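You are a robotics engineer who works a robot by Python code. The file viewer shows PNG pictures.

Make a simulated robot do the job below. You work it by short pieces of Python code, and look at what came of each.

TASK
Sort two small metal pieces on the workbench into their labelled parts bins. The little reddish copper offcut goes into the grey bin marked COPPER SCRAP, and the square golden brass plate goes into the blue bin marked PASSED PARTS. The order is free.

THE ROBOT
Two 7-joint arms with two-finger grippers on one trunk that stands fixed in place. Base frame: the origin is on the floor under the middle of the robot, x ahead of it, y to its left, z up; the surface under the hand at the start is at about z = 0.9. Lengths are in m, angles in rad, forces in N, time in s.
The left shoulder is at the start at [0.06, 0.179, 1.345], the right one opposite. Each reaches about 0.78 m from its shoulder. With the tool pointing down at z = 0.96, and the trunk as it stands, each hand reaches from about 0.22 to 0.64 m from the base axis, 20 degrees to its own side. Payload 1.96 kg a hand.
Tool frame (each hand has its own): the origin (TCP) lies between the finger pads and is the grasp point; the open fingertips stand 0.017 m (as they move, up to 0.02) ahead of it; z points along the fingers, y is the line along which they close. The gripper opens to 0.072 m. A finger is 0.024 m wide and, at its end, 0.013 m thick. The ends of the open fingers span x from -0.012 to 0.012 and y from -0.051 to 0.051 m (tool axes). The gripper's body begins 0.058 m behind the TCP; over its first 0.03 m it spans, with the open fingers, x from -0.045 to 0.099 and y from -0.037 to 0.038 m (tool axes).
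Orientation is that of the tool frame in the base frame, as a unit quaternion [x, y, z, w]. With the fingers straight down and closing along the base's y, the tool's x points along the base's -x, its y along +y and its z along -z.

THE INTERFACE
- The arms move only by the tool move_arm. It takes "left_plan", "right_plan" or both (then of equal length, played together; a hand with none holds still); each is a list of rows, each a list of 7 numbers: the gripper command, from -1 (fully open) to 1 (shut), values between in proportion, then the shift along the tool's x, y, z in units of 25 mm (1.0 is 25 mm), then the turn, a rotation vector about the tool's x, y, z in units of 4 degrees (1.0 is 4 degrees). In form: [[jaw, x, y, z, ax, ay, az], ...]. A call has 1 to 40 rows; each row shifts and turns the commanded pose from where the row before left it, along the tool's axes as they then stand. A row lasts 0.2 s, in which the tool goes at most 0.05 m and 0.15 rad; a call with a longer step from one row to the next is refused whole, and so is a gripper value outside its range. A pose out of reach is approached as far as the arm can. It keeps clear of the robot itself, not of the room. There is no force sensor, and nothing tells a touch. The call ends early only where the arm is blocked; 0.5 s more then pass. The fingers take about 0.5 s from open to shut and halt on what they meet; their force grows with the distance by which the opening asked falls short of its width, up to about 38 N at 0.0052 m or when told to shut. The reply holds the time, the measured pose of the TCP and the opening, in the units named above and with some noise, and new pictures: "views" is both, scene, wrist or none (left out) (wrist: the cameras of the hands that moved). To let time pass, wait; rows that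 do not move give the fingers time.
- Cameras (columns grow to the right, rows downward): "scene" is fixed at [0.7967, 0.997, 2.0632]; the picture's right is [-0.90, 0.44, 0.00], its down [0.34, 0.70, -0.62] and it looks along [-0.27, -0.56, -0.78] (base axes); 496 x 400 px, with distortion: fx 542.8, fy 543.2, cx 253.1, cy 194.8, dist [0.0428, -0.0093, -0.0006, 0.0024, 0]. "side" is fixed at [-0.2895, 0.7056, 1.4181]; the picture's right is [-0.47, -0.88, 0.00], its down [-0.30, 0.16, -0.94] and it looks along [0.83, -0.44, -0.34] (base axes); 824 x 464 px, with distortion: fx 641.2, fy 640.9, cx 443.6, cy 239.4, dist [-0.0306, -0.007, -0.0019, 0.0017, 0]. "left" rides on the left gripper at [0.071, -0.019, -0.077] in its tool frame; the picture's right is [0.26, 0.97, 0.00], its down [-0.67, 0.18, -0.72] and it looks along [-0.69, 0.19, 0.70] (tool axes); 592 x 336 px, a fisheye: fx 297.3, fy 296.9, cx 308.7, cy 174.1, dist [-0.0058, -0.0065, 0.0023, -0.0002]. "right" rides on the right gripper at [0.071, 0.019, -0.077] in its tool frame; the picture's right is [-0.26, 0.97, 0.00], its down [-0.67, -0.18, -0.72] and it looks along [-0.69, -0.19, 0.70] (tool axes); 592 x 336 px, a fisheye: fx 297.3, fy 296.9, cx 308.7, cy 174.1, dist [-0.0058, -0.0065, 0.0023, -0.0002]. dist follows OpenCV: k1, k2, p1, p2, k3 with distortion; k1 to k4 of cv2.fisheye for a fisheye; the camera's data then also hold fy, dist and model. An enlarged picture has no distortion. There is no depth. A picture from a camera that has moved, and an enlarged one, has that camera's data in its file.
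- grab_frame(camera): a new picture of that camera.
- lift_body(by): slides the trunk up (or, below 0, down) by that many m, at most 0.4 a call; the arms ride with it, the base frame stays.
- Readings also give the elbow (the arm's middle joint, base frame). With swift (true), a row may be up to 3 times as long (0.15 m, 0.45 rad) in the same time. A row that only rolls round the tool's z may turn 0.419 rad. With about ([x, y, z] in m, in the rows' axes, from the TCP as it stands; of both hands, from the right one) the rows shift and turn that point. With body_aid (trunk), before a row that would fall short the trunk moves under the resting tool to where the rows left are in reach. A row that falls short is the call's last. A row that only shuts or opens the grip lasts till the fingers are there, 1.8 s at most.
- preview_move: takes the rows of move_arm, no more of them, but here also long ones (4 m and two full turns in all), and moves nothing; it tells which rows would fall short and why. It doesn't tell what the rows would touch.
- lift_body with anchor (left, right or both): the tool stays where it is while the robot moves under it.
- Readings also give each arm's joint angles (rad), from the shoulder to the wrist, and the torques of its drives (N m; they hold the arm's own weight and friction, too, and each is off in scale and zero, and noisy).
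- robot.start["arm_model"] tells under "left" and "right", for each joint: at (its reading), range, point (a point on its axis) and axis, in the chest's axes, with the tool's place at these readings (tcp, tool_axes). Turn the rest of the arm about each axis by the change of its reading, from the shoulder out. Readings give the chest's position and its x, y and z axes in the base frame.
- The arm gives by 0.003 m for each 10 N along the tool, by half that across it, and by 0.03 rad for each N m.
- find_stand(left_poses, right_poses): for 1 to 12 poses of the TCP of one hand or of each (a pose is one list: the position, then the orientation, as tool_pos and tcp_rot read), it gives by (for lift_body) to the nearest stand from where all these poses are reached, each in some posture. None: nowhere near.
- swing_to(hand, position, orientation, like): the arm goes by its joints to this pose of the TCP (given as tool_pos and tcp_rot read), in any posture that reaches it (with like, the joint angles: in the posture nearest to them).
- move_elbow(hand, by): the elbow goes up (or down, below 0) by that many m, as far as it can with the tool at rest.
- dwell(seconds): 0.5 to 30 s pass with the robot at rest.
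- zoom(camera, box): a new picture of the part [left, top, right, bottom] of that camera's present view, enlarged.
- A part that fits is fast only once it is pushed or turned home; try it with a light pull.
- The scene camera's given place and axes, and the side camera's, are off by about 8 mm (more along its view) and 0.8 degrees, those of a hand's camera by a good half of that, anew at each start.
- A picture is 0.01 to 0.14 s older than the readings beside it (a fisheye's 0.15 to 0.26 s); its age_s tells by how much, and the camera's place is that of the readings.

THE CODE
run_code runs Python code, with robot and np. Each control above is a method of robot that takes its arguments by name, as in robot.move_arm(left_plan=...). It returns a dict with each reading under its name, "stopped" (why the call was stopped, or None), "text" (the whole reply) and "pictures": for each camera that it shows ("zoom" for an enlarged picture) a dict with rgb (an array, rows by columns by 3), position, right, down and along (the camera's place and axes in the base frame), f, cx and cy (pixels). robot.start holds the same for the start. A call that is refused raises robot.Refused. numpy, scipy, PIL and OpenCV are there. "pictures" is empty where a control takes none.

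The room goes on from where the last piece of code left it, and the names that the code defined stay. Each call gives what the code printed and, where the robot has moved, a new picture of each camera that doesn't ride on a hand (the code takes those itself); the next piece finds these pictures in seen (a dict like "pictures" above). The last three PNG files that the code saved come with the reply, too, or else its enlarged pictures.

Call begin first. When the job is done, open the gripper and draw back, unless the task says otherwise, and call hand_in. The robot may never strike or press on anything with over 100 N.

Request:
begin()

```text
The code runs in /workdir/runs/start0.
clock: 0.0
left_tool_pos: [0.2844, 0.3571, 1.2736]
left_tcp_rot: [0.0, 1.0, -0.001, 0.0]
left_finger_gap: 0.0721
left_joint angles: [0.473, -0.089, -0.192, 2.279, -0.021, 0.949, -0.651]
left_joint torques: [0.06, -6.08, -0.47, -5.91, 0.04, 0.11, -0.1]
left_elbow: [0.069, 0.1895, 1.6152]
right_tool_pos: [0.3393, 0.0231, 1.2636]
right_tcp_rot: [0.0, 1.0, -0.001, 0.0]
right_finger_gap: 0.0717
right_joint angles: [-0.431, 0.134, 0.204, 2.065, -0.035, 0.944, 0.654]
right_joint torques: [0.14, -8.25, -0.23, -6.24, 0.01, -0.09, 0.02]
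right_elbow: [0.1206, -0.142, 1.6096]
trunk travel left (down, up): [-0.89, 0.1]
chest position: [0.0006, 0.0018, 1.344]
chest axes: [[1.0, 0.0, -0.0008], [0.0, 1.0, -0.0009], [0.0008, 0.0009, 1.0]]
at 0 s; pictures: scene, side
```

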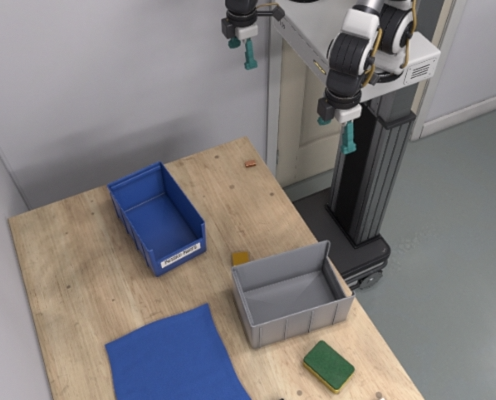

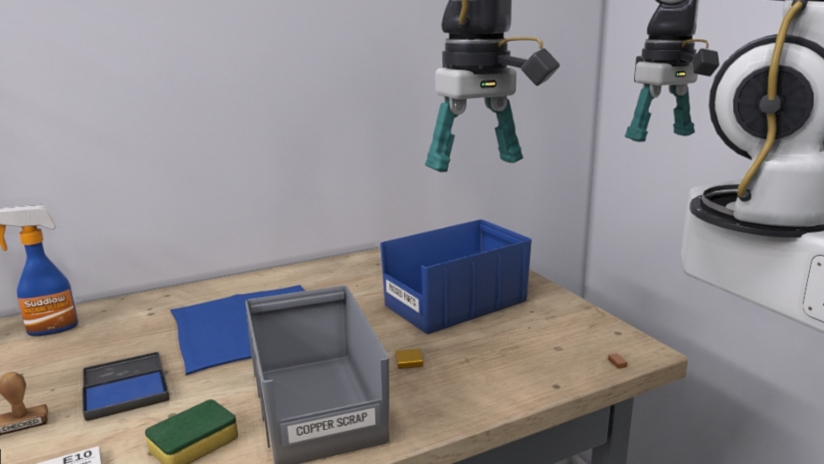

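```python
from PIL import Image
import cv2, json
print(robot.start.keys())
for k,v in robot.start.items():
    if k not in('pictures','text'): print(k,v)
for c,p in robot.start['pictures'].items():
    print(c,{k:v for k,v in p.items() if k!='rgb'})
L=robot.grab_frame(camera='left'); R=robot.grab_frame(camera='right')
for n,r in (('left',L),('right',R)):
    p=r['pictures'][n]; print({k:v for k,v in p.items() if k!='rgb'})
    Image.fromarray(p['rgb']).resize((1184,672),Image.LANCZOS).save(n+'.png')
z=robot.zoom(camera='side',box=[360,290,680,420])
Image.fromarray(z['pictures']['zoom']['rgb']).save('z.png')
```

```text
dict_keys(['stopped', 'text', 'clock', 'left_tool_pos', 'left_tcp_rot', 'left_finger_gap', 'left_joint angles', 'left_joint torques', 'left_elbow', 'right_tool_pos', 'right_tcp_rot', 'right_finger_gap', 'right_joint angles', 'right_joint torques', 'right_elbow', 'trunk travel left (down, up)', 'chest position', 'chest axes', 'pictures', 'arm_model'])
stopped None
clock 0.0
left_tool_pos [0.2844, 0.3571, 1.2736]
left_tcp_rot [0.0, 1.0, -0.001, 0.0]
left_finger_gap 0.0721
left_joint angles [0.473, -0.089, -0.192, 2.279, -0.021, 0.949, -0.651]
left_joint torques [0.06, -6.08, -0.47, -5.91, 0.04, 0.11, -0.1]
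left_elbow [0.069, 0.1895, 1.6152]
right_tool_pos [0.3393, 0.0231, 1.2636]
right_tcp_rot [0.0, 1.0, -0.001, 0.0]
right_finger_gap 0.0717
right_joint angles [-0.431, 0.134, 0.204, 2.065, -0.035, 0.944, 0.654]
right_joint torques [0.14, -8.25, -0.23, -6.24, 0.01, -0.09, 0.02]
right_elbow [0.1206, -0.142, 1.6096]
trunk travel left (down, up) [-0.89, 0.1]
chest position [0.0006, 0.0018, 1.344]
chest axes [[1.0, 0.0, -0.0008], [0.0, 1.0, -0.0009], [0.0008, 0.0009, 1.0]]
arm_model {'left': {'at': [0.47246, -0.08954, -0.19216, 2.2801, -0.02094, 0.94946, -0.65153], 'range': [[-2.25147, 2.25147], [-0.31416, 2.70526], [-2.56563, 2.56563], [0.03491, 2.56563], [-2.86234, 2.86234], [-2.00713, 0.95993], [-3.00197, 3.00197]], 'point': [[0.059, 0.1775, -0.0994], [0.0589, 0.1774, 0.0006], [0.0524, 0.174, 0.0812], [0.0643, 0.1874, 0.2725], [0.1446, 0.2496, 0.2424], [0.2823, 0.3547, 0.1187], [0.2824, 0.3548, 0.0487]], 'axis': [[-0.0008, -0.0009, 1.0], [-0.4551, 0.8905, 0.0004], [0.0804, 0.0415, -0.9959], [-0.616, 0.7876, -0.0169], [-0.647, -0.4936, 0.5812], [-0.6064, 0.7951, 0.0002], [-0.0008, -0.0008, 1.0]], 'slides': [False, False, False, False, False, False, False], 'tcp': [0.2825, 0.3549, -0.0693], 'tool_axes': [[-1.0, -0.0001, -0.0008], [-0.0001, 1.0, 0.0008], [0.0008, 0.0008, -1.0]]}, 'right': {'at': [-0.4304, 0.13439, 0.20473, 2.0656, -0.03491, 0.94492, 0.6538], 'range': [[-2.25147, 2.25147], [-0.31416, 2.70526], [-2.56563, 2.56563], [0.03491, 2.56563], [-2.86234, 2.86234], [-2.00713, 0.95993], [-3.00197, 3.00197]], 'point': [[0.059, -0.1796, -0.0997], [0.0589, -0.1797, 0.0003], [0.0687, -0.1753, 0.0805], [0.1191, -0.1445, 0.2633], [0.2004, -0.0838, 0.2327], [0.3375, 0.0212, 0.1082], [0.3376, 0.0212, 0.0382]], 'axis': [[0.0008, 0.0009, -1.0], [-0.4172, 0.9088, 0.0004], [0.1209, 0.055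, 0.9911], [-0.5916, 0.8058, 0.0274], [0.6441, 0.4928, -0.585], [-0.6082, 0.7938, -0.0008], [0.0013, 0.0, -1.0]], 'slides': [False, False, False, False, False, False, False], 'tcp': [0.3377, 0.0212, -0.0798], 'tool_axes': [[-1.0, 0.0001, -0.0013], [0.0001, 1.0, 0.0], [0.0013, 0.0, -1.0]]}}
scene {'position': array([0.7967, 0.997 , 2.0632]), 'right': array([-0.8988,  0.4384,  0.    ]), 'down': array([ 0.3429,  0.7029, -0.6232]), 'along': array([-0.2733, -0.5601, -0.782 ]), 'f': 542.8, 'cx': 253.1, 'cy': 194.8, 'fy': 543.2, 'dist': array([ 0.0428, -0.0093, -0.0006,  0.0024,  0.    ]), 'model': 'radial', 'age_s': 0.082}
right {'position': array([0.2683, 0.0417, 1.3398]), 'right': array([ 0.2622,  0.9651, -0.0024]), 'down': array([ 0.6745, -0.1815,  0.7156]), 'along': array([ 0.6901, -0.1892, -0.6985]), 'f': 297.3, 'cx': 308.7, 'cy': 174.1, 'fy': 296.9, 'dist': array([-0.0058, -0.0065,  0.0023, -0.0002]), 'model': 'fisheye', 'age_s': 0.229}
left {'position': array([0.2141, 0.3385, 1.3511]), 'right': array([-2.629e-01,  9.649e-01,  3.000e-04]), 'down': array([0.6757, 0.1839, 0.7138]), 'along': array([ 0.6887,  0.1878, -0.7003]), 'f': 297.3, 'cx': 308.7, 'cy': 174.1, 'fy': 296.9, 'dist': array([-0.0058, -0.0065,  0.0023, -0.0002]), 'model': 'fisheye', 'age_s': 0.202}
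side {'position': array([-0.2895,  0.7056,  1.4181]), 'right': array([-0.4719, -0.8817,  0.    ]), 'down': array([-0.2962,  0.1585, -0.9419]), 'along': array([ 0.8304, -0.4445, -0.3359]), 'f': 641.2, 'cx': 443.6, 'cy': 239.4, 'fy': 640.9, 'dist': array([-0.0306, -0.007 , -0.0019,  0.0017,  0.    ]), 'model': 'radial', 'age_s': 0.076}
{'position': array([0.2141, 0.3385, 1.3511]), 'right': array([-2.629e-01,  9.649e-01,  3.000e-04]), 'down': array([0.6757, 0.1839, 0.7138]), 'along': array([ 0.6887,  0.1878, -0.7003]), 'f': 297.3, 'cx': 308.7, 'cy': 174.1, 'fy': 296.9, 'dist': array([-0.0058, -0.0065,  0.0023, -0.0002]), 'model': 'fisheye', 'age_s': 0.202}
{'position': array([0.2683, 0.0417, 1.3398]), 'right': array([ 0.2622,  0.9651, -0.0024]), 'down': array([ 0.6745, -0.1815,  0.7156]), 'along': array([ 0.6901, -0.1892, -0.6985]), 'f': 297.3, 'cx': 308.7, 'cy': 174.1, 'fy': 296.9, 'dist': array([-0.0058, -0.0065,  0.0023, -0.0002]), 'model': 'fisheye', 'age_s': 0.229}
at 0 s; pictures: left.png, right.png, z.png
```

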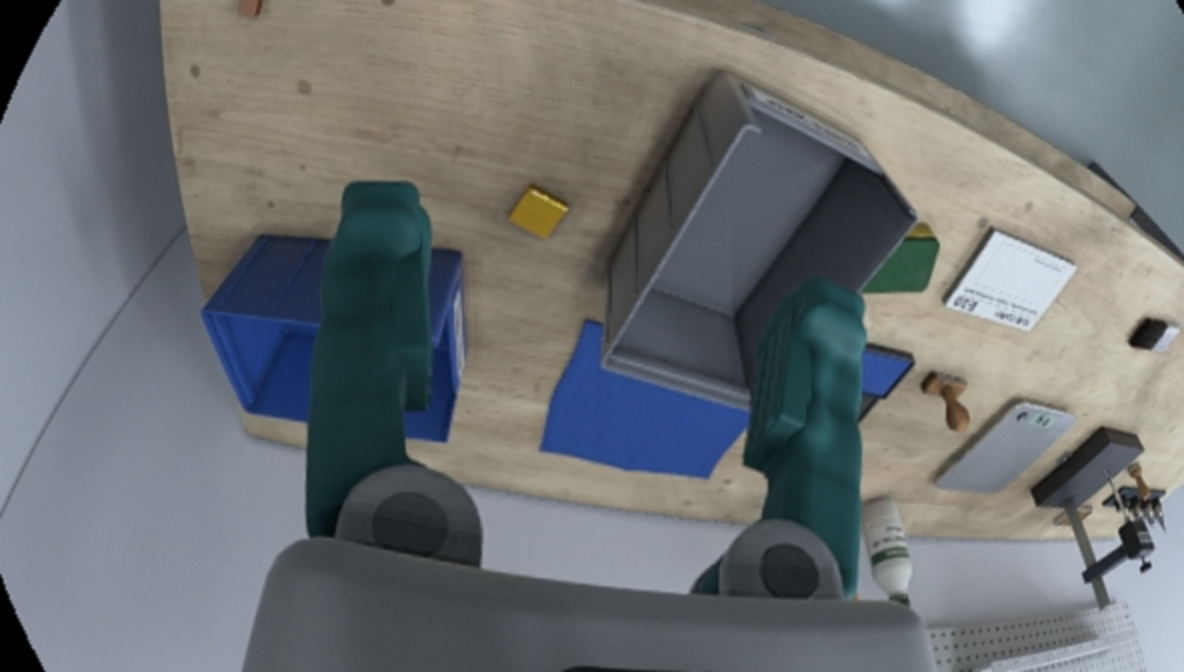

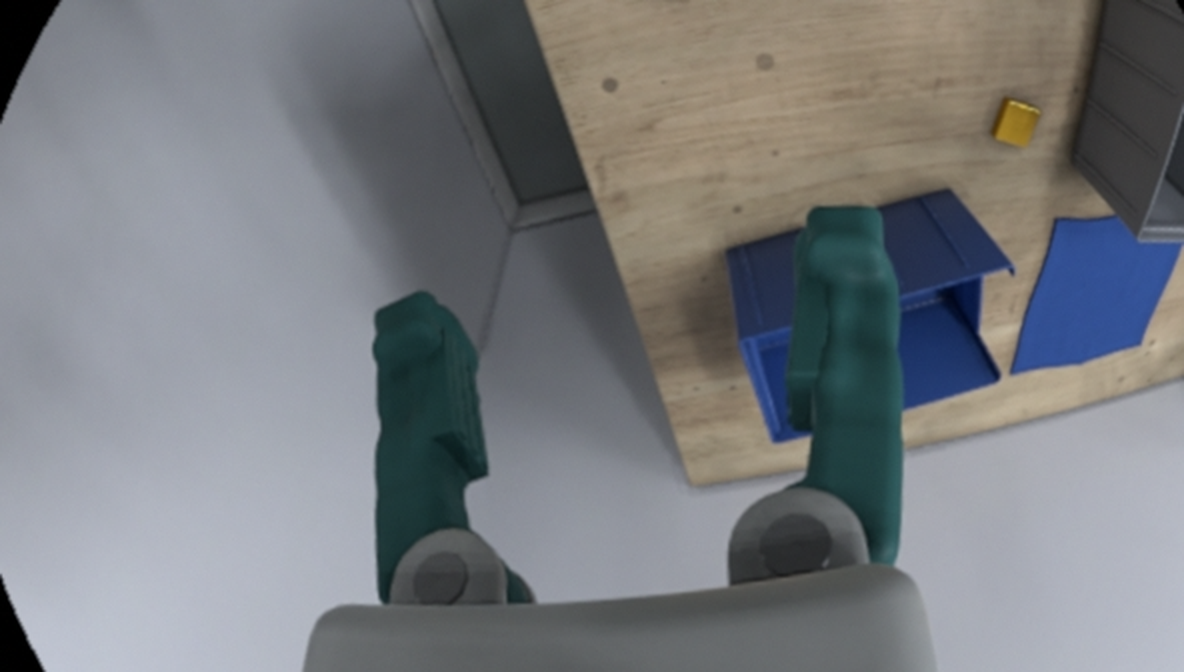

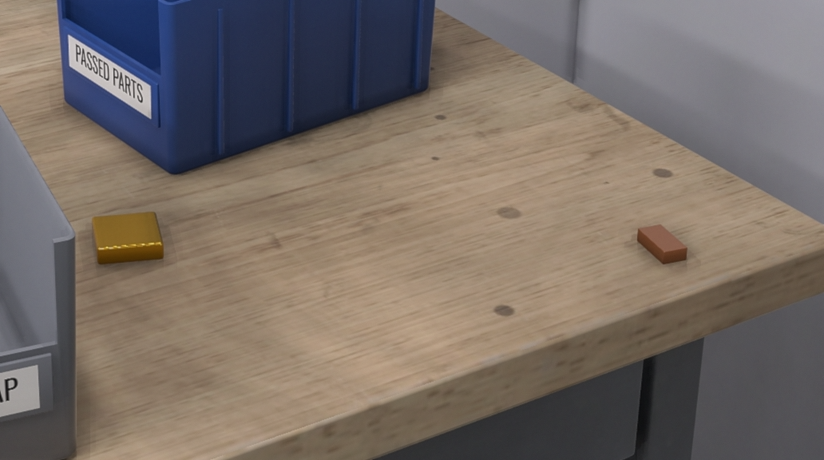

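```python
from scipy.spatial.transform import Rotation as Rot
def ray(p,u,v):
    K=np.array([[p['f'],0,p['cx']],[0,p.get('fy',p['f']),p['cy']],[0,0,1.]])
    pt=np.array([[[u,v]]],float)
    m=p.get('model')
    if m=='fisheye': x,y=cv2.fisheye.undistortPoints(pt,K,np.array(p['dist'],float).reshape(4,1))[0,0]
    elif m=='radial': x,y=cv2.undistortPoints(pt,K,np.array(p['dist'],float))[0,0]
    else: x,y=(u-p['cx'])/K[0,0],(v-p['cy'])/K[1,1]
    d=x*np.array(p['right'])+y*np.array(p['down'])+np.array(p['along'])
    return np.array(p['position']),d/np.linalg.norm(d)
def onz(p,u,v,z):
    o,d=ray(p,u,v); return o+d*(z-o[2])/d[2]
def tri(obs):
    A=np.zeros((3,3));b=np.zeros(3);rs=[ray(*o) for o in obs]
    for o,d in rs:
        M=np.eye(3)-np.outer(d,d);A+=M;b+=M@o
    X=np.linalg.solve(A,b)
    return X,[round(float(np.linalg.norm(np.cross(X-o,d))),4) for o,d in rs]
def proj(p,X):
    X=np.atleast_2d(X)-np.array(p['position'])
    C=np.stack([X@p['right'],X@p['down'],X@p['along']],1)
    K=np.array([[p['f'],0,p['cx']],[0,p.get('fy',p['f']),p['cy']],[0,0,1.]])
    m=p.get('model')
    if m=='fisheye': return cv2.fisheye.projectPoints(C.reshape(-1,1,3),np.zeros(3),np.zeros(3),K,np.array(p['dist'],float))[0].reshape(-1,2)
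    return cv2.projectPoints(C,np.zeros(3),np.zeros(3),K,np.array(p['dist'],float) if m=='radial' else np.zeros(5))[0].reshape(-1,2)
np.set_printoptions(precision=4,suppress=True)
SC=robot.start['pictures']['scene'];SD=robot.start['pictures']['side'];L0=L['pictures']['left'];R0=R['pictures']['right']
print('brass',tri([(SD,409.5,356),(L0,269,106),(R0,508,61.5),(SC,240,258)]))
print('copper',tri([(SD,617.5,359),(L0,125,2),(SC,250.5,163)]))
print('knot',tri([(SD,557.5,372.5),(L0,152,44),(R0,382.5,31)]))
print('knot2',tri([(SD,617.5,357-23),(L0,97.5,35.5),(R0,305,42.5)]))
zs={}
for n,cam,box in (('a','scene',[90,120,380,360]),('b','side',[220,200,560,464])):
    zs[n]=robot.zoom(camera=cam,box=box)['pictures']['zoom']
    print({k:v for k,v in zs[n].items() if k!='rgb'},zs[n]['rgb'].shape)
    Image.fromarray(zs[n]['rgb']).save(n+'.png')
```

```text
brass (array([0.5088, 0.3396, 0.9095]), [0.0029, 0.0078, 0.0023, 0.0033])
copper (array([0.3479, 0.0655, 0.911 ]), [0.0051, 0.0057, 0.0023])
knot (array([0.4371, 0.1105, 0.865 ]), [0.0096, 0.0061, 0.0098])
knot2 (array([ 0.4197, -0.0044,  0.9017]), [0.0044, 0.0074, 0.0037])
{'position': array([0.7967, 0.997 , 2.0632]), 'right': array([-0.8988,  0.4384,  0.    ]), 'down': array([ 0.3429,  0.7029, -0.6232]), 'along': array([-0.2733, -0.5601, -0.782 ]), 'f': 894.7, 'cx': 277.9, 'cy': 122.9, 'age_s': 0.082} (394, 496, 3)
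{'position': array([-0.2895,  0.7056,  1.4181]), 'right': array([-0.4719, -0.8817,  0.    ]), 'down': array([-0.2962,  0.1585, -0.9419]), 'along': array([ 0.8304, -0.4445, -0.3359]), 'f': 1104.8, 'cx': 506.2, 'cy': 67.9, 'age_s': 0.076} (460, 824, 3)
at 0 s; pictures: a.png, b.png
```

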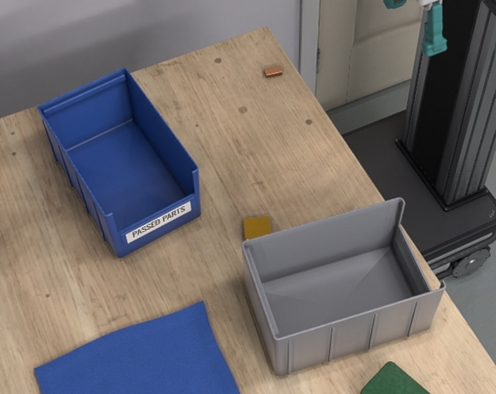

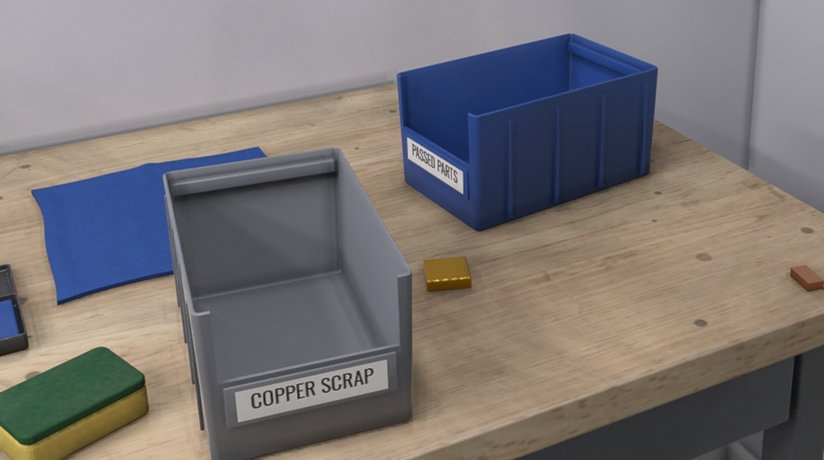

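```python
a,b=zs['a'],zs['b']
G={'g_front_r':[(a,403,199),(b,406,273)],'g_front_l':[(a,444,284),(b,201,313)],'g_back_r':[(a,243,242),(b,339,149)],'g_back_l':[(a,276,339),(b,165,174)],
'b_front_near':[(a,197,168),(b,474,114)],'b_front_far':[(a,108,214),(b,401,73)],'b_back_near':[(a,127,68),(b,657,67)],'b_back_far':[(a,39,106),(b,571,34)],
'b_bot_near':[(a,200,214),(b,478,230)],'knot':[(a,243,110),(b,704,257)],'knot2':[(a,218,60),(b,807,230)],'knot3':[(a,307,122),(b,700,323)]}
for k,o in G.items(): print(k,*tri(o))
z1=robot.zoom(camera='side',box=[380,335,440,380])['pictures']['zoom']
z2=robot.zoom(camera='side',box=[588,338,648,383])['pictures']['zoom']
Image.fromarray(z1['rgb']).save('a.png');Image.fromarray(z2['rgb']).save('b.png')
print(z1['rgb'].shape,z1['f'])
```

```text
g_front_r [0.3371 0.4502 1.0263] [0.0014, 0.0014]
g_front_l [0.3569 0.5868 1.0242] [0.001, 0.001]
g_back_r [0.5653 0.4154 1.0244] [0.0007, 0.0007]
g_back_l [0.5865 0.5607 1.0239] [0.0002, 0.0002]
b_front_near [0.5742 0.2782 1.0282] [0.0006, 0.0006]
b_front_far [0.7134 0.2941 1.0268] [0.0016, 0.0016]
b_back_near [0.5976 0.0531 1.0291] [0.0018, 0.0018]
b_back_far [0.7432 0.0683 1.0275] [0.0002, 0.0002]
b_bot_near [0.5769 0.2738 0.9036] [0.0007, 0.0007]
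knot [0.4305 0.1119 0.9021] [0.0023, 0.0023]
knot2 [ 0.4233 -0.0087  0.9039] [0.0018, 0.0018]
knot3 [0.3452 0.1814 0.9002] [0.0017, 0.0017]
(460, 824, 3) 6495.4
at 0 s; pictures: a.png, b.png
```

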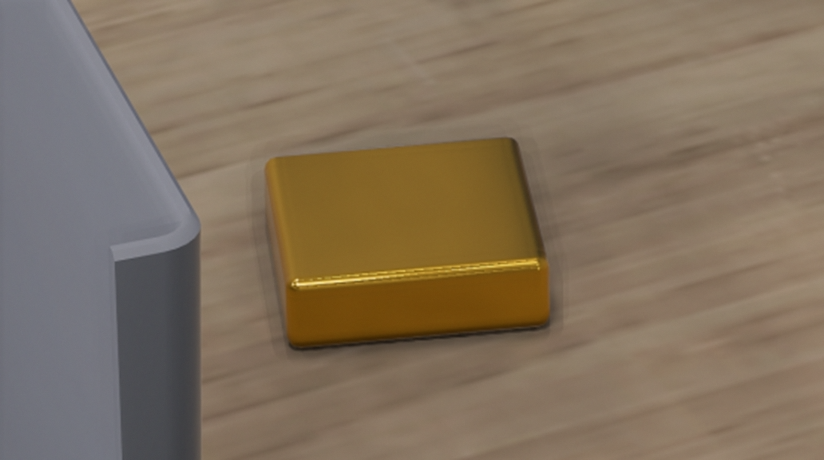

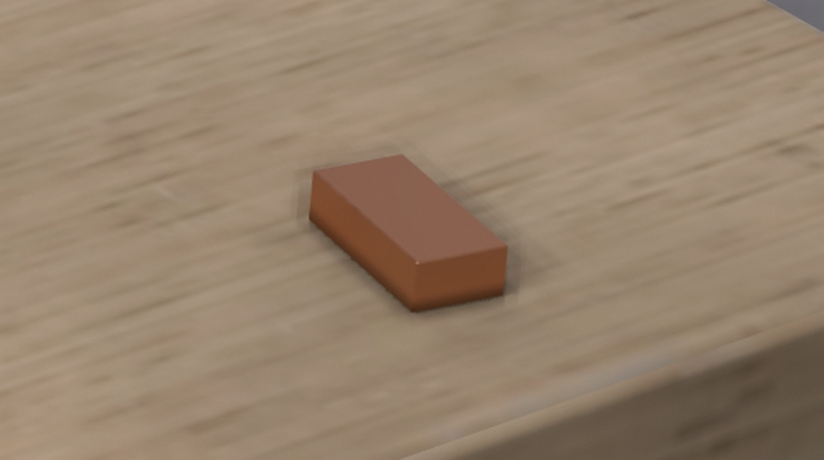

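```python
zt=0.902
for n,z,top,bot,h in (('brass',z1,[(266,158),(516,138),(547,260),(288,284)],[(550,326),(290,348)],0.012),('copper',z2,[(314,172),(403,155),(507,246),(417,263)],[(504,294),(414,311)],0.009)):
    B=np.array([onz(z,*q,zt) for q in bot]);print(n,'bottom',B)
    for h in (0.008,0.01,0.012):
        T=np.array([onz(z,*q,zt+h) for q in top]); e=np.roll(T,-1,0)-T
        print(h,T[2:,:2].ravel(),T.mean(0),np.linalg.norm(e,axis=1),np.degrees(np.arctan2(e[:,1],e[:,0])))
```

```text
brass bottom [[0.485  0.3261 0.902 ]
 [0.4978 0.3635 0.902 ]]
0.008 [0.4903 0.3238 0.5025 0.3615] [0.5145 0.3364 0.91  ] [0.0394 0.0378 0.0396 0.0386] [-108.9549  160.9685   72.1116  -19.1834]
0.01 [0.4873 0.3253 0.4994 0.3628] [0.5113 0.3378 0.912 ] [0.0393 0.0377 0.0394 0.0384] [-108.9549  160.9685   72.1116  -19.1834]
0.012 [0.4842 0.3268 0.4963 0.3642] [0.5081 0.3393 0.914 ] [0.0391 0.0376 0.0392 0.0383] [-108.9549  160.9685   72.1116  -19.1834]
copper bottom [[0.3367 0.0498 0.902 ]
 [0.3394 0.0653 0.902 ]]
0.008 [0.3373 0.0497 0.3399 0.0652] [0.3527 0.0549 0.91  ] [0.016  0.0288 0.0158 0.0286] [-99.0896 169.5953  80.2319  -9.875 ]
0.01 [0.3348 0.0523 0.3375 0.0677] [0.3502 0.0575 0.912 ] [0.016  0.0287 0.0157 0.0285] [-99.0896 169.5953  80.2319  -9.875 ]
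0.012 [0.3323 0.0548 0.335  0.0703] [0.3477 0.06   0.914 ] [0.0159 0.0286 0.0156 0.0284] [-99.0896 169.5953  80.2319  -9.875 ]
at 0 s; pictures: none, as the robot has not moved
```

```python
print('room corner',onz(R0,257,113,0.0), 'bench corner',onz(R0,346,243,0.9),onz(SC,247,137,0.9))
def Rdown(yaw,tilt=None):
    r=Rot.from_euler('z',yaw,degrees=True)*Rot.from_quat([0,1,0,0])
    if tilt is not None: r=Rot.from_rotvec(np.radians(tilt))*r
    return r
def pose(p,r): return [float(x) for x in list(p)+list(r.as_quat())]
tests={'cu':pose([0.351,0.057,0.92],Rdown(-10)),'grey':pose([0.47,0.50,0.93],Rdown(-8)),'br':pose([0.509,0.339,0.92],Rdown(-19)),'br2':pose([0.509,0.339,0.92],Rdown(71)),
'blue-84':pose([0.65,0.17,0.93],Rdown(-84)),'blue96':pose([0.65,0.19,0.93],Rdown(96)),'blue-84t':pose([0.65,0.17,0.93],Rdown(-84,[0,-8,0])),'blue-84b':pose([0.635,0.17,0.93],Rdown(-84)),
'blue-84hi':pose([0.635,0.17,1.07],Rdown(-84)),'blue-84thi':pose([0.635,0.17,1.07],Rdown(-84,[0,-8,0]))}
for k,v in tests.items():
    try: print(k,robot.find_stand(left_poses=[v])['text'])
    except Exception as e: print(k,'ERR',e)
```

```text
room corner [ 1.0589 -0.468   0.    ] bench corner [ 1.0038 -0.0484  0.9   ] [ 0.3097 -0.0428  0.9   ]
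cu by: 0.1
grey by: -0.2
br by: -0.2
br2 by: -0.2
blue-84 by: None
blue96 by: None
blue-84t by: None
blue-84b by: None
blue-84hi by: None
blue-84thi by: -0.1
at 0 s; pictures: scene, side
```

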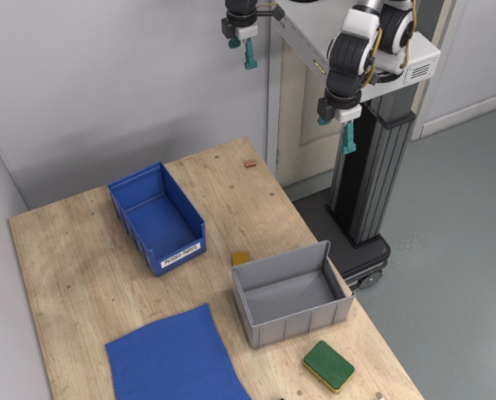

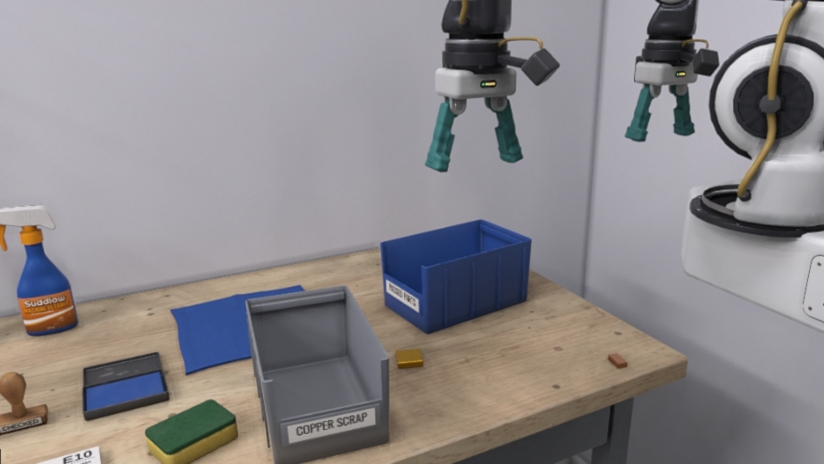

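```python
from scipy.optimize import least_squares
AM=robot.start['arm_model']
def fk(q,hand='left',chest=np.array([0.0006,0.0018,1.344]),pts=False):
    m=AM[hand];Rm=np.eye(3);t=np.zeros(3);P=[]
    for i in range(7):
        ax=np.array(m['axis'][i]);ax=ax/np.linalg.norm(ax);p=np.array(m['point'][i])
        P.append(Rm@p+t+chest)
        Ri=Rot.from_rotvec(ax*(q[i]-m['at'][i])).as_matrix()
        t=t+Rm@(p-Ri@p);Rm=Rm@Ri
    pos=Rm@np.array(m['tcp'])+t+chest; Rt=Rm@np.array(m['tool_axes']).T
    return (pos,Rt,np.array(P)) if pts else (pos,Rt)
def ik(p,r,cz,q0=None,hand='left',marg=0.03,n=1):
    rg=np.array(AM[hand]['range']);lo,hi=rg[:,0]+marg,rg[:,1]-marg
    best=None;rng=np.random.default_rng(0)
    for k in range(n):
        qs=np.clip(q0 if (q0 is not None and k==0) else rng.uniform(lo,hi),lo+1e-4,hi-1e-4)
        def f(q):
            pos,Rt=fk(q,hand,np.array([0.0006,0.0018,cz]))
            return np.r_[pos-p,0.2*(Rot.from_matrix(Rt)*r.inv()).as_rotvec(),1e-4*(q-qs)]
        s=least_squares(f,qs,bounds=(lo,hi),max_nfev=60)
        e=np.linalg.norm(s.fun[:6])
        if best is None or e<best[0]: best=(e,s.x)
        if e<3e-4:break
    return best
q0=np.array(AM['left']['at'])
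print(fk(q0,pts=True))
for nm,p,r in (('cu',[0.351,0.057,0.92],Rdown(-10)),('grey',[0.46,0.50,0.93],Rdown(-8)),('br',[0.509,0.339,0.92],Rdown(-19))):
    for cz in (1.344,1.25,1.15,1.1):
        e,q=ik(np.array(p),r,cz,q0);print(nm,cz,round(e,4),q.round(2))
for tl in (0,8,12,16,20):
  for yaw in (-84,96):
    for cz in (1.25,1.15,1.08):
        e,q=ik(np.array([0.655,0.18,0.93]),Rdown(yaw,[0,-tl,0]),cz,q0);print('blue',tl,yaw,cz,round(e,4),q.round(2))
```

```text
(array([0.2831, 0.3567, 1.2747]), array([[-1.    , -0.0001,  0.0008],
       [-0.0001,  1.    ,  0.0008],
       [-0.0008,  0.0008, -1.    ]]), array([[0.0596, 0.1793, 1.2446],
       [0.0595, 0.1792, 1.3446],
       [0.053 , 0.1758, 1.4252],
       [0.0649, 0.1892, 1.6165],
       [0.1452, 0.2514, 1.5864],
       [0.2829, 0.3565, 1.4627],
       [0.283 , 0.3566, 1.3927]]))
cu 1.344 0.0 [-0.43  1.17 -0.03  1.91  0.4   0.07 -0.16]
cu 1.25 0.0 [-0.48  0.83 -0.08  2.12  0.3   0.2  -0.05]
cu 1.15 0.0 [-0.31  0.47  0.09  2.24 -0.1   0.44  0.3 ]
cu 1.1 0.0 [-0.3   0.3   0.1   2.25 -0.05  0.59  0.27]
grey 1.344 0.0 [ 0.66  1.54 -0.04  0.84  0.05  0.77 -0.84]
grey 1.25 0.0 [ 0.65  1.22 -0.04  1.13  0.05  0.8  -0.84]
grey 1.15 0.0003 [ 0.68  0.96  0.    1.25 -0.    0.93 -0.81]
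grey 1.1 0.0112 [ 0.68  0.82  0.    1.34 -0.    0.93 -0.81]
br 1.344 0.0 [ 0.34  1.44 -0.01  1.11  0.02  0.6  -0.68]
br 1.25 0.0 [ 0.33  1.13 -0.01  1.36  0.01  0.66 -0.68]
br 1.15 0.0 [ 0.33  0.86 -0.02  1.47  0.02  0.8  -0.68]
br 1.1 0.0 [ 0.33  0.75 -0.02  1.49  0.02  0.9  -0.69]
blue 0 -84 1.25 0.0268 [ 0.    1.46  0.    0.64 -0.    0.93 -1.47]
blue 0 -84 1.15 0.0335 [ 0.    1.15  0.    0.91 -0.    0.93 -1.47]
blue 0 -84 1.08 0.0454 [ 0.    0.96  0.    1.04 -0.    0.93 -1.47]
blue 0 96 1.25 0.0268 [ 0.    1.46  0.    0.64 -0.    0.93  1.67]
blue 0 96 1.15 0.0335 [ 0.    1.15  0.    0.91 -0.    0.93  1.67]
blue 0 96 1.08 0.0454 [ 0.    0.96  0.    1.04 -0.    0.93  1.67]
blue 8 -84 1.25 0.0037 [ 0.    1.51  0.    0.54 -0.    0.93 -1.47]
blue 8 -84 1.15 0.0088 [ 0.    1.18  0.    0.86 -0.    0.93 -1.47]
blue 8 -84 1.08 0.0203 [ 0.    0.98  0.    1.   -0.    0.93 -1.47]
blue 8 96 1.25 0.0037 [ 0.    1.51  0.    0.54 -0.    0.93  1.67]
blue 8 96 1.15 0.0088 [ 0.    1.18  0.    0.86 -0.    0.93  1.67]
blue 8 96 1.08 0.0203 [ 0.    0.98  0.    1.   -0.    0.93  1.67]
blue 12 -84 1.25 0.0 [ 0.04  1.45  0.11  0.68 -0.13  0.81 -1.42]
blue 12 -84 1.15 0.0 [ 0.06  1.17  0.13  0.88 -0.15  0.89 -1.41]
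blue 12 -84 1.08 0.0079 [ 0.    0.99  0.    0.98 -0.    0.93 -1.47]
blue 12 96 1.25 0.0 [-0.07  1.46 -0.2   0.68  0.25  0.81  1.59]
blue 12 96 1.15 0.0 [-0.11  1.18 -0.26  0.88  0.29  0.9   1.56]
blue 12 96 1.08 0.0079 [ 0.    0.99  0.    0.98 -0.    0.93  1.67]
blue 16 -84 1.25 0.0 [ 0.06  1.38  0.13  0.83 -0.19  0.66 -1.39]
blue 16 -84 1.15 0.0 [ 0.08  1.11  0.15  1.   -0.19  0.76 -1.38]
blue 16 -84 1.08 0.0 [ 0.08  0.98  0.15  1.01 -0.16  0.89 -1.4 ]
blue 16 96 1.25 0.0 [-0.19  1.42 -0.44  0.83  0.61  0.7   1.42]
blue 16 96 1.15 0.0 [-0.16  1.13 -0.31  1.    0.38  0.78  1.5 ]
blue 16 96 1.08 0.0 [-0.13  0.99 -0.25  1.01  0.27  0.89  1.55]
blue 20 -84 1.25 0.0 [ 0.08  1.33  0.15  0.95 -0.25  0.53 -1.34]
blue 20 -84 1.15 0.0 [ 0.1   1.07  0.17  1.11 -0.23  0.64 -1.35]
blue 20 -84 1.08 0.0 [ 0.1   0.93  0.17  1.11 -0.19  0.76 -1.37]
blue 20 96 1.25 0.0 [-0.22  1.37 -0.45  0.95  0.71  0.59  1.33]
blue 20 96 1.15 0.0 [-0.14  1.07 -0.25  1.1   0.33  0.65  1.5 ]
blue 20 96 1.08 0.0 [-0.1   0.93 -0.18  1.11  0.2   0.76  1.57]
at 0 s; pictures: none, as the robot has not moved
```

```python
from scipy.spatial.transform import Slerp
S=dict(robot.start)
JAW={'left':-1.0,'right':-1.0}
def upd(r):
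    for k,v in r.items():
        if k not in('pictures',): S[k]=v
    return r
def cur(h='left'): return np.array(S[h+'_tool_pos']),Rot.from_quat(S[h+'_tcp_rot'])
def rows_to(p0,r0,p1,r1,jaw,step=0.025,astep=6,ease=True):
    p1=np.array(p1,float)
    ang=np.degrees((r0.inv()*r1).magnitude());d=np.linalg.norm(p1-p0)
    n=int(max(1,np.ceil(d/step),np.ceil(ang/astep)))
    if ease and n>=3:
        w=np.r_[0.33,0.67,np.ones(n-1),0.67,0.33]; s=np.cumsum(w)/w.sum()
    else: s=np.arange(1,n+1)/n
    sl=Slerp([0,1],Rot.concatenate([r0,r1]));rows=[];pp,rr=p0,r0
    for t in s:
        t=min(1.0,t);p=p0+(p1-p0)*t;r=sl(t)
        rows.append([float(jaw)]+[float(x) for x in rr.inv().apply(p-pp)/0.025]+[float(x) for x in np.degrees((rr.inv()*r).as_rotvec())/4])
        pp,rr=p,r
    return rows
def status(h='left'):
    p,r=cur(h);M=r.as_matrix()
    print(h,'t',S['clock'],'pos',p,'yaw',round(np.degrees(np.arctan2(-M[0,1],M[1,1])),1),'z',M[:,2],'gap',S[h+'_finger_gap'],'stop',S['stopped'],'chest',S['chest position'][2])
    print('   q',S[h+'_joint angles'],'tau',S[h+'_joint torques'])
def plan(wps,h='left',jaw=None,**kw):
    p,r=cur(h);rows=[]
    for p1,r1 in wps:
        if r1 is None:r1=r
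        rows+=rows_to(p,r,p1,r1,JAW[h] if jaw is None else jaw,**kw);p,r=np.array(p1,float),r1
    return rows
def go(wps,h='left',jaw=None,views='none',**kw):
    if jaw is not None: JAW[h]=jaw
    rows=plan(wps,h,**kw)
    r=upd(robot.move_arm(**{h+'_plan':rows},views=views));status(h);return r
def prev(wps,h='left',**kw):
    print(robot.preview_move(**{h+'_plan':plan(wps,h,**kw)})['text'])
prev([([0.30,-0.24,1.24],Rdown(0))],'right')
prev([([0.33,0.30,1.2],Rdown(-10)),([0.351,0.057,1.05],Rdown(-10))],'left')
```

```text
every row is in reach
left hand would fall short: row 20, 21, 22, 23 (row 20: the arm would meet the other arm; short by 0.023 m and 0.0 rad; the last pose is in reach with the trunk moved by -0.5 m; with body_aid the robot looks for a place from which the rows are in reach)
at 0 s; pictures: scene, side
```

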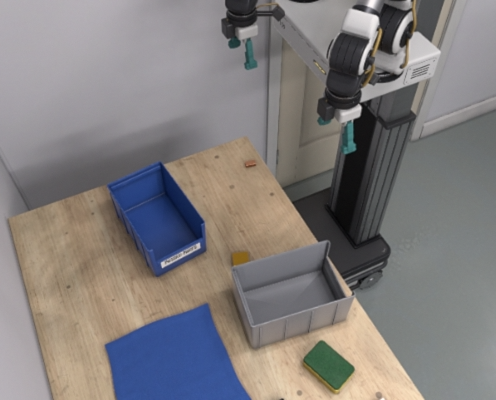

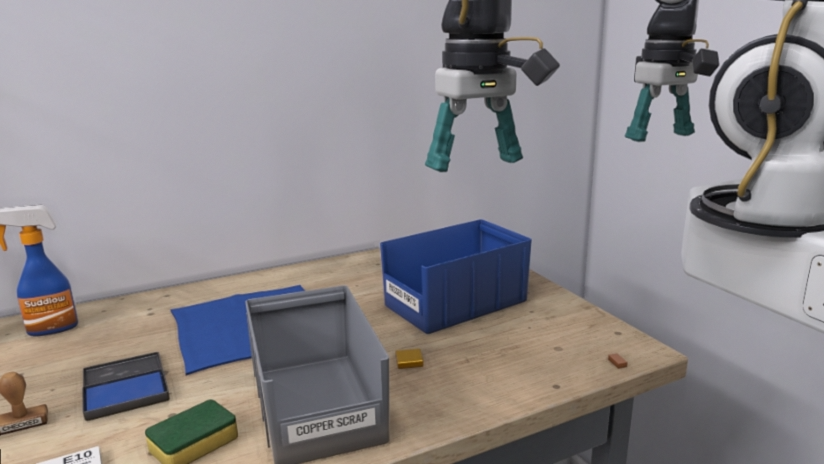

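```python
go([([0.30,-0.24,1.24],Rdown(0))],'right')
w=[([0.33,0.30,1.2],Rdown(-10)),([0.335,0.057,1.04],Rdown(-10))]
t=robot.preview_move(left_plan=plan(w))['text'];print(t)
def shot(cam='left',name=None,sc=2):
    r=upd(robot.grab_frame(camera=cam));p=r['pictures'][cam]
    im=Image.fromarray(p['rgb']);im.resize((im.width*sc,im.height*sc),Image.LANCZOS).save((name or cam)+'.png');return p
def zoom(cam,box,name):
    p=robot.zoom(camera=cam,box=[int(x) for x in box])['pictures']['zoom'];Image.fromarray(p['rgb']).save(name+'.png');return p
if t.startswith('every'):
    go(w); robot.dwell(seconds=0.5); L1=shot()
```

```text
right t 3.4 pos [ 0.2992 -0.2409  1.2397] yaw 0.0 z [-0.002 -0.002 -1.   ] gap 0.0717 stop None chest 1.3435
   q [-0.019, -0.155, -0.26, 2.468, -0.056, 0.824, -0.201] tau [0.01, -4.81, 0.08, -5.56, -0.07, -0.06, 0.07]
every row is in reach
left t 9.3 pos [0.3333 0.0561 1.04  ] yaw -10.2 z [-0.0018  0.0022 -1.    ] gap 0.0721 stop None chest 1.3452
   q [-0.422, 0.702, -0.002, 2.231, 0.007, 0.211, 0.239] tau [0.14, -10.08, -0.51, -2.01, 0.04, 0.07, -0.11]
at 10 s; pictures: scene, side, left.png
```

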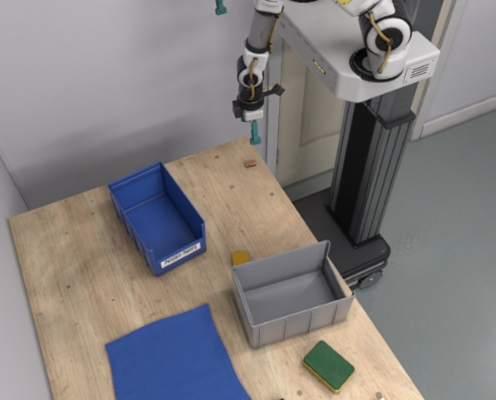

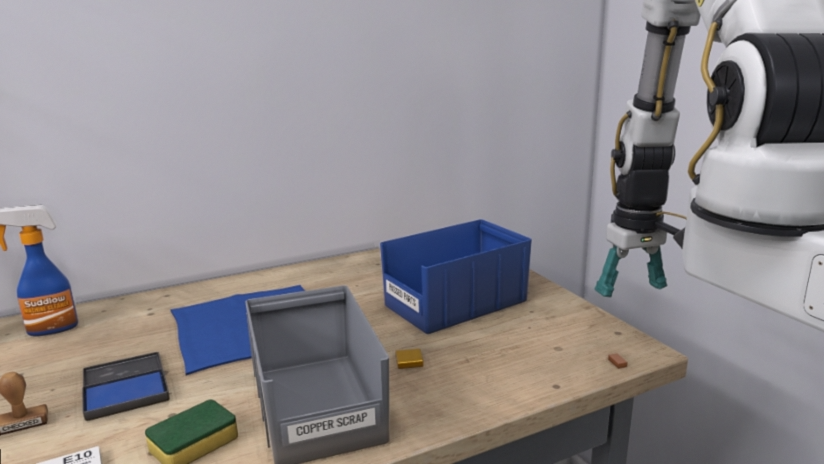

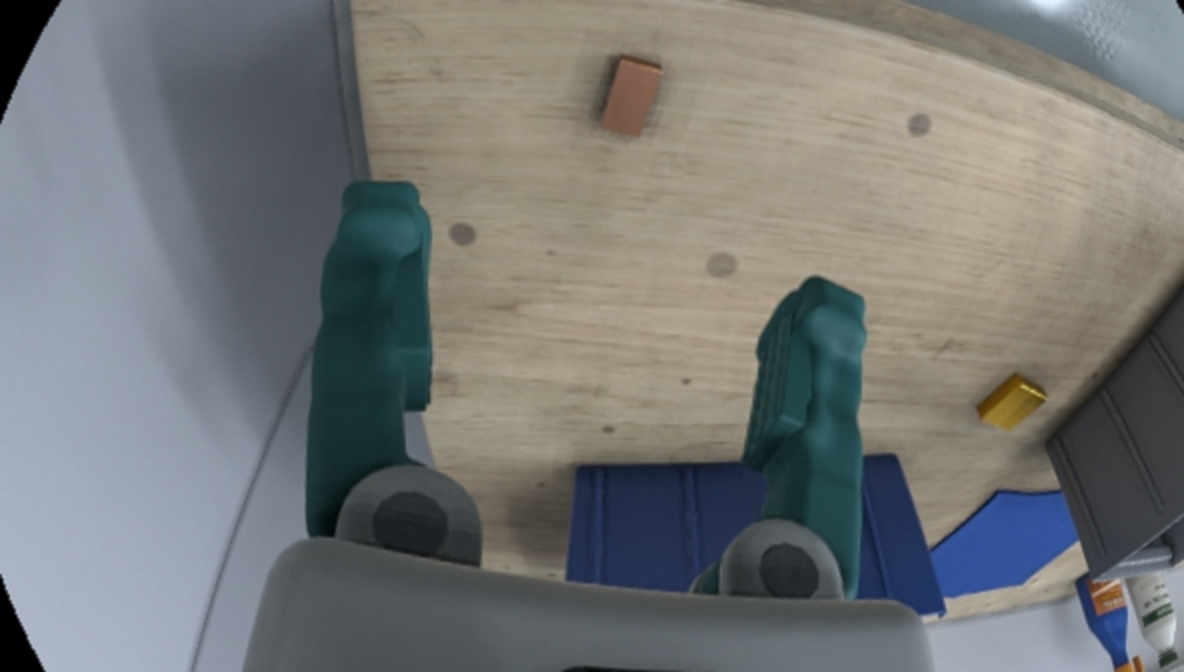

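```python
views=[(L1,cur())]
def view(p,r):
    w=[(p,r)]
    t=robot.preview_move(left_plan=plan(w))['text']
    if not t.startswith('every'): print('skip',t); return
    go(w); upd(robot.dwell(seconds=0.6)); q=upd(robot.grab_frame(camera='left'))['pictures']['left']; views.append((q,cur()))
view([0.335,0.12,1.02],Rdown(-10))
view([0.36,0.09,1.0],Rdown(-60))
view([0.36,0.06,1.0],Rdown(40))
view([0.33,0.02,1.0],Rdown(0,[0,15,0]))
view([0.35,0.057,0.97],Rdown(-10))
W=Image.new('RGB',(592*2,336*3))
for i,(q,_) in enumerate(views): W.paste(Image.fromarray(q['rgb']),(592*(i%2),336*(i//2)))
W.save('m.png')
```

```text
left t 11.4 pos [0.3377 0.1208 1.0203] yaw -10.2 z [-0.004   0.0004 -1.    ] gap 0.0721 stop None chest 1.3452
   q [-0.192, 0.763, 0.012, 2.264, -0.066, 0.117, 0.089] tau [-0.31, -10.14, -0.77, -1.65, 0.02, 0.09, -0.06]
left t 14.7 pos [0.3581 0.0906 0.9998] yaw -59.6 z [ 0.0047  0.0042 -1.    ] gap 0.0721 stop None chest 1.3452
   q [-0.202, 0.864, 0.087, 2.131, -0.447, 0.161, -0.342] tau [-0.22, -11.64, -0.35, -1.42, -0.03, 0.06, -0.07]
left t 19.7 pos [0.3605 0.0608 0.9992] yaw 39.9 z [ 0.0014 -0.0038 -1.    ] gap 0.0721 stop None chest 1.3452
   q [-0.471, 0.883, -0.096, 2.077, 0.405, 0.195, 0.709] tau [0.54, -11.91, -0.72, -1.82, 0.12, 0.07, -0.09]
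left t 22.9 pos [0.3308 0.0192 1.0023] yaw 0.2 z [-0.2577 -0.0062 -0.9662] gap 0.0721 stop None chest 1.3452
   q [-0.405, 0.941, 0.059, 1.934, 0.143, 0.503, 0.314] tau [-0.16, -12.67, 0.09, -1.95, 0.17, 0.34, -0.08]
left t 25.3 pos [0.3496 0.056  0.9673] yaw -10.1 z [-0.0016  0.0042 -1.    ] gap 0.0721 stop None chest 1.3452
   q [-0.407, 0.99, -0.007, 2.042, 0.03, 0.113, 0.195] tau [0.19, -11.32, -0.74, -1.27, 0.12, 0.09, -0.08]
at 26 s; pictures: scene, side, m.png
```

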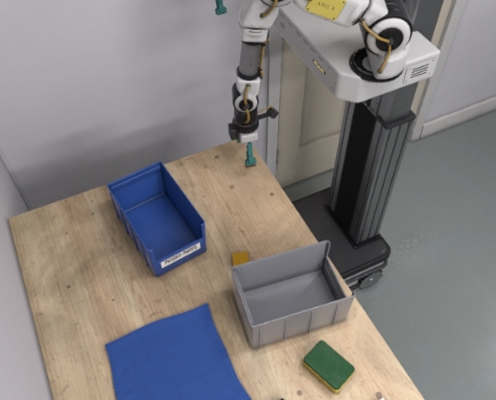

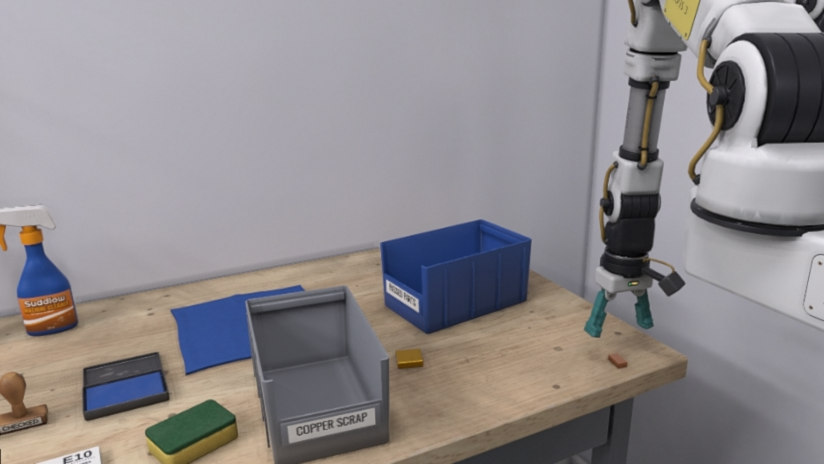

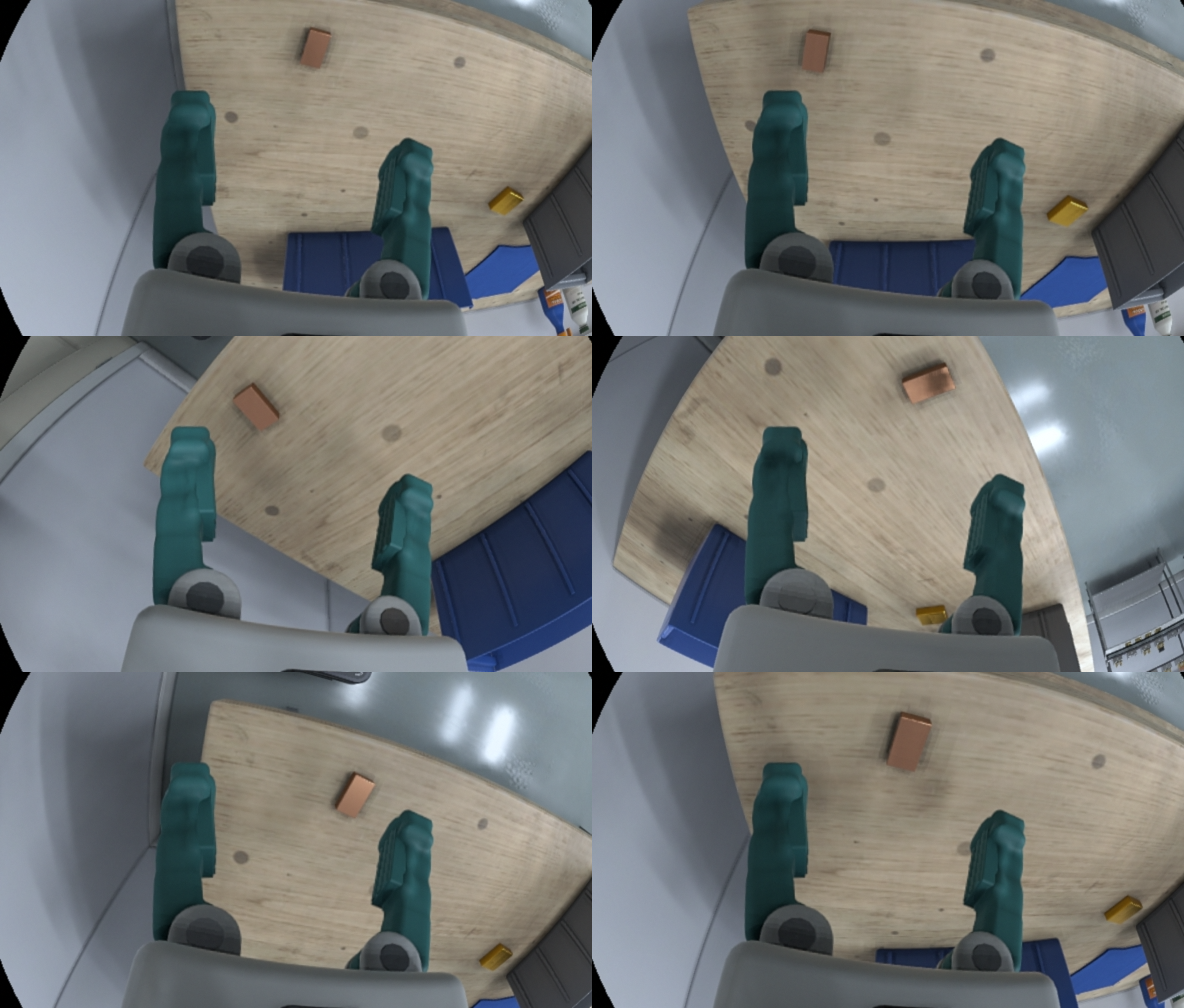

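```python
obs={'k1':{0:(360.5,132.5),1:(882,139),2:(391,433),3:(876,485)},
'k2':{0:(231,117),2:(272,511),3:(773,367),4:(241,857)},
'k3':{0:(459.5,62),1:(987,55),4:(482.5,824),5:(1098.5,761.5)},
's1':{0:(343,190.5),1:(877,199.5),2:(439,496),5:(950,907)},
's2':{0:(304,214.5),1:(838,229),5:(891,937)},
's3':{0:(275.5,126.5),2:(312,491),3:(805.5,414),4:(288,875),5:(856,842)},
'cu':{0:(315.5,49),1:(816.5,52),2:(256.5,407),3:(928.5,383),4:(354.5,794),5:(909,743)}}
def refine(img,u,v,r):
    g=cv2.GaussianBlur(img.astype(float).mean(2),(0,0),0.6)
    for _ in range(3):
        yy,xx=np.mgrid[:g.shape[0],:g.shape[1]];d=np.hypot(xx-u,yy-v)
        bg=np.median(g[(d>r)&(d<r+3)]);w=np.clip(bg-g,0,None)*(d<=r);w=np.clip(w-0.4*w.max(),0,None)
        u,v=(w*xx).sum()/w.sum(),(w*yy).sum()/w.sum()
    return u,v
O=[]
for k,d in obs.items():
    for i,(u,v) in d.items():
        u-=592*(i%2);v-=336*(i//2)
        if k!='cu':
            u2,v2=refine(views[i][0]['rgb'],u,v,11 if k[0]=='k' else 4)
            if np.hypot(u2-u,v2-v)<2: u,v=u2,v2
        else: u-=.5;v-=.5
        O.append((k,i,u,v))
keys=list(obs)
def corr(p,x):
    q=dict(p);M=np.stack([p['right'],p['down'],p['along']],1)
    q['position']=np.array(p['position'])+M@x[:3];M2=M@Rot.from_rotvec(x[3:6]).as_matrix()
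    q['right'],q['down'],q['along']=M2.T;return q
def res(x):
    out=[]
    pv=x[8+2*len(keys):].reshape(-1,6)
    cams=[corr(corr(v[0],x[:6]),pv[i]) for i,v in enumerate(views)]
    for k,i,u,v in O:
        j=keys.index(k);X=np.r_[x[8+2*j:10+2*j],x[6]+(x[7] if k=='cu' else 0)]
        out+=list((proj(cams[i],X)[0]-[u,v])/(0.5 if k!='cu' else 1.0))
    return np.r_[out,x[:3]/0.004,x[3:6]/0.008,(x[7]-0.008)/0.001,(pv[:,:3]/0.0006).ravel(),(pv[:,3:]/0.002).ravel()]
x0=np.r_[np.zeros(6),0.9,0.008,np.concatenate([onz(views[[o for o in O if o[0]==k][0][1]][0],*[o for o in O if o[0]==k][0][2:],0.9)[:2] for k in keys]),np.zeros(6*len(views))]
s=least_squares(res,x0,x_scale=0.001);X=s.x;sd=np.sqrt(np.diag(np.linalg.inv(s.jac.T@s.jac)))
print(X[:8],sd[:8]);print({k:X[8+2*j:10+2*j] for j,k in enumerate(keys)});print(np.abs(s.fun[:2*len(O)]).max(),s.fun[:2*len(O)].std())
CX=X[:6].copy()
zz=zoom('left',[230,20,410,122],'z')
```

```text
[ 0.0019  0.0036 -0.0048  0.0129 -0.0028 -0.0073  0.9036  0.0064] [0.0012 0.0023 0.0021 0.004  0.005  0.0056 0.0033 0.0007]
{'k1': array([0.4196, 0.1128]), 'k2': array([ 0.4127, -0.007 ]), 'k3': array([0.3339, 0.1837]), 's1': array([0.4989, 0.112 ]), 's2': array([0.5556, 0.0676]), 's3': array([0.4205, 0.033 ]), 'cu': array([0.3397, 0.0615])}
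9.311585822942106 2.1135262636531156
at 26 s; pictures: z.png
```

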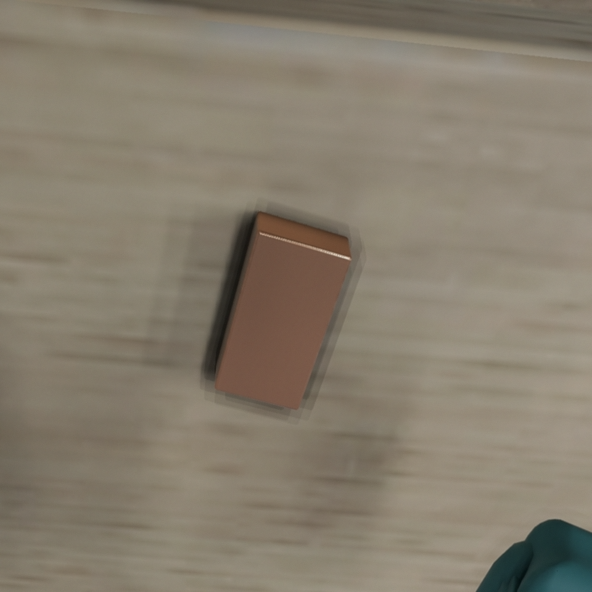

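```python
for o,r in zip(O,s.fun[:2*len(O)].reshape(-1,2)): print(o[0],o[1],np.round(o[2:],1),r.round(1))
print(X[8+2*len(keys):].reshape(-1,6))
for q,(p,r) in views:
    print(r.inv().apply(q['position']-p),r.inv().apply(q['along']),q['age_s'])
```

```text
k1 0 [360.4 132.5] [ 0.3 -1.1]
k1 1 [289.7 138.5] [-0.9  1.2]
k1 2 [391.6  97.1] [-0.1  0.2]
k1 3 [283.7 149. ] [0.7 0.6]
k2 0 [230.9 116.6] [ 0.9 -0.4]
k2 2 [271.8 174.1] [-0.3  1.3]
k2 3 [181.1  30.8] [-0.2 -0.6]
k2 4 [240.5 184.8] [0.6 0.3]
k3 0 [458.9  62. ] [-0.9  0.2]
k3 1 [394.9  55. ] [-0.5  1.2]
k3 4 [481.9 151.6] [-0.1 -0.1]
k3 5 [505.8  89.3] [ 1.5 -1. ]
s1 0 [342.7 190.2] [ 4.6 -2.4]
s1 1 [283.5 199.3] [2.6 0. ]
s1 2 [438.6 160.3] [ 1.2 -3.8]
s1 5 [358 235] [-9.3  3.3]
s2 0 [303.7 214.4] [-4.7  5.7]
s2 1 [246 229] [ 0.4 -3.7]
s2 5 [299 265] [ 3.7 -2.4]
s3 0 [274.8 126.1] [-0.5 -0.7]
s3 2 [311.5 154.8] [-0.5  1.4]
s3 3 [213.1  78.1] [-0.4 -0.3]
s3 4 [288.1 202.4] [-0.8 -0.3]
s3 5 [263.3 169.6] [ 2.6 -0.1]
cu 0 [315.   48.5] [-0.3 -0.7]
cu 1 [224.   51.5] [-1.9 -0.3]
cu 2 [256.   70.5] [0.1 1.1]
cu 3 [336.   46.5] [0.2 0.7]
cu 4 [354.  121.5] [0.6 1.1]
cu 5 [316.5  70.5] [ 1.  -0.6]
[[-0.     -0.0002 -0.0007 -0.0026 -0.0011 -0.0003]
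 [-0.0001 -0.0002  0.0009  0.0035  0.0018  0.0002]
 [ 0.0001  0.     -0.0002  0.0002  0.001  -0.0043]
 [ 0.0003  0.0001 -0.0003 -0.0002  0.0004  0.0005]
 [ 0.0001  0.0006  0.0002 -0.0013  0.0001  0.0001]
 [-0.0003 -0.0002  0.0001  0.0012 -0.0023  0.0032]]
[ 0.0691 -0.0192 -0.0784] [-0.6883  0.1881  0.7006] 0.198
[ 0.0722 -0.0194 -0.078 ] [-0.6915  0.1877  0.6975] 0.224
[ 0.0703 -0.0197 -0.0775] [-0.6901  0.1865  0.6994] 0.194
[ 0.0718 -0.0197 -0.0783] [-0.6892  0.1863  0.7003] 0.199
[ 0.0719 -0.02   -0.0759] [-0.6896  0.1882  0.6993] 0.202
[ 0.0713 -0.0184 -0.0793] [-0.6898  0.1869  0.6995] 0.221
at 26 s; pictures: none, as the robot has not moved
```

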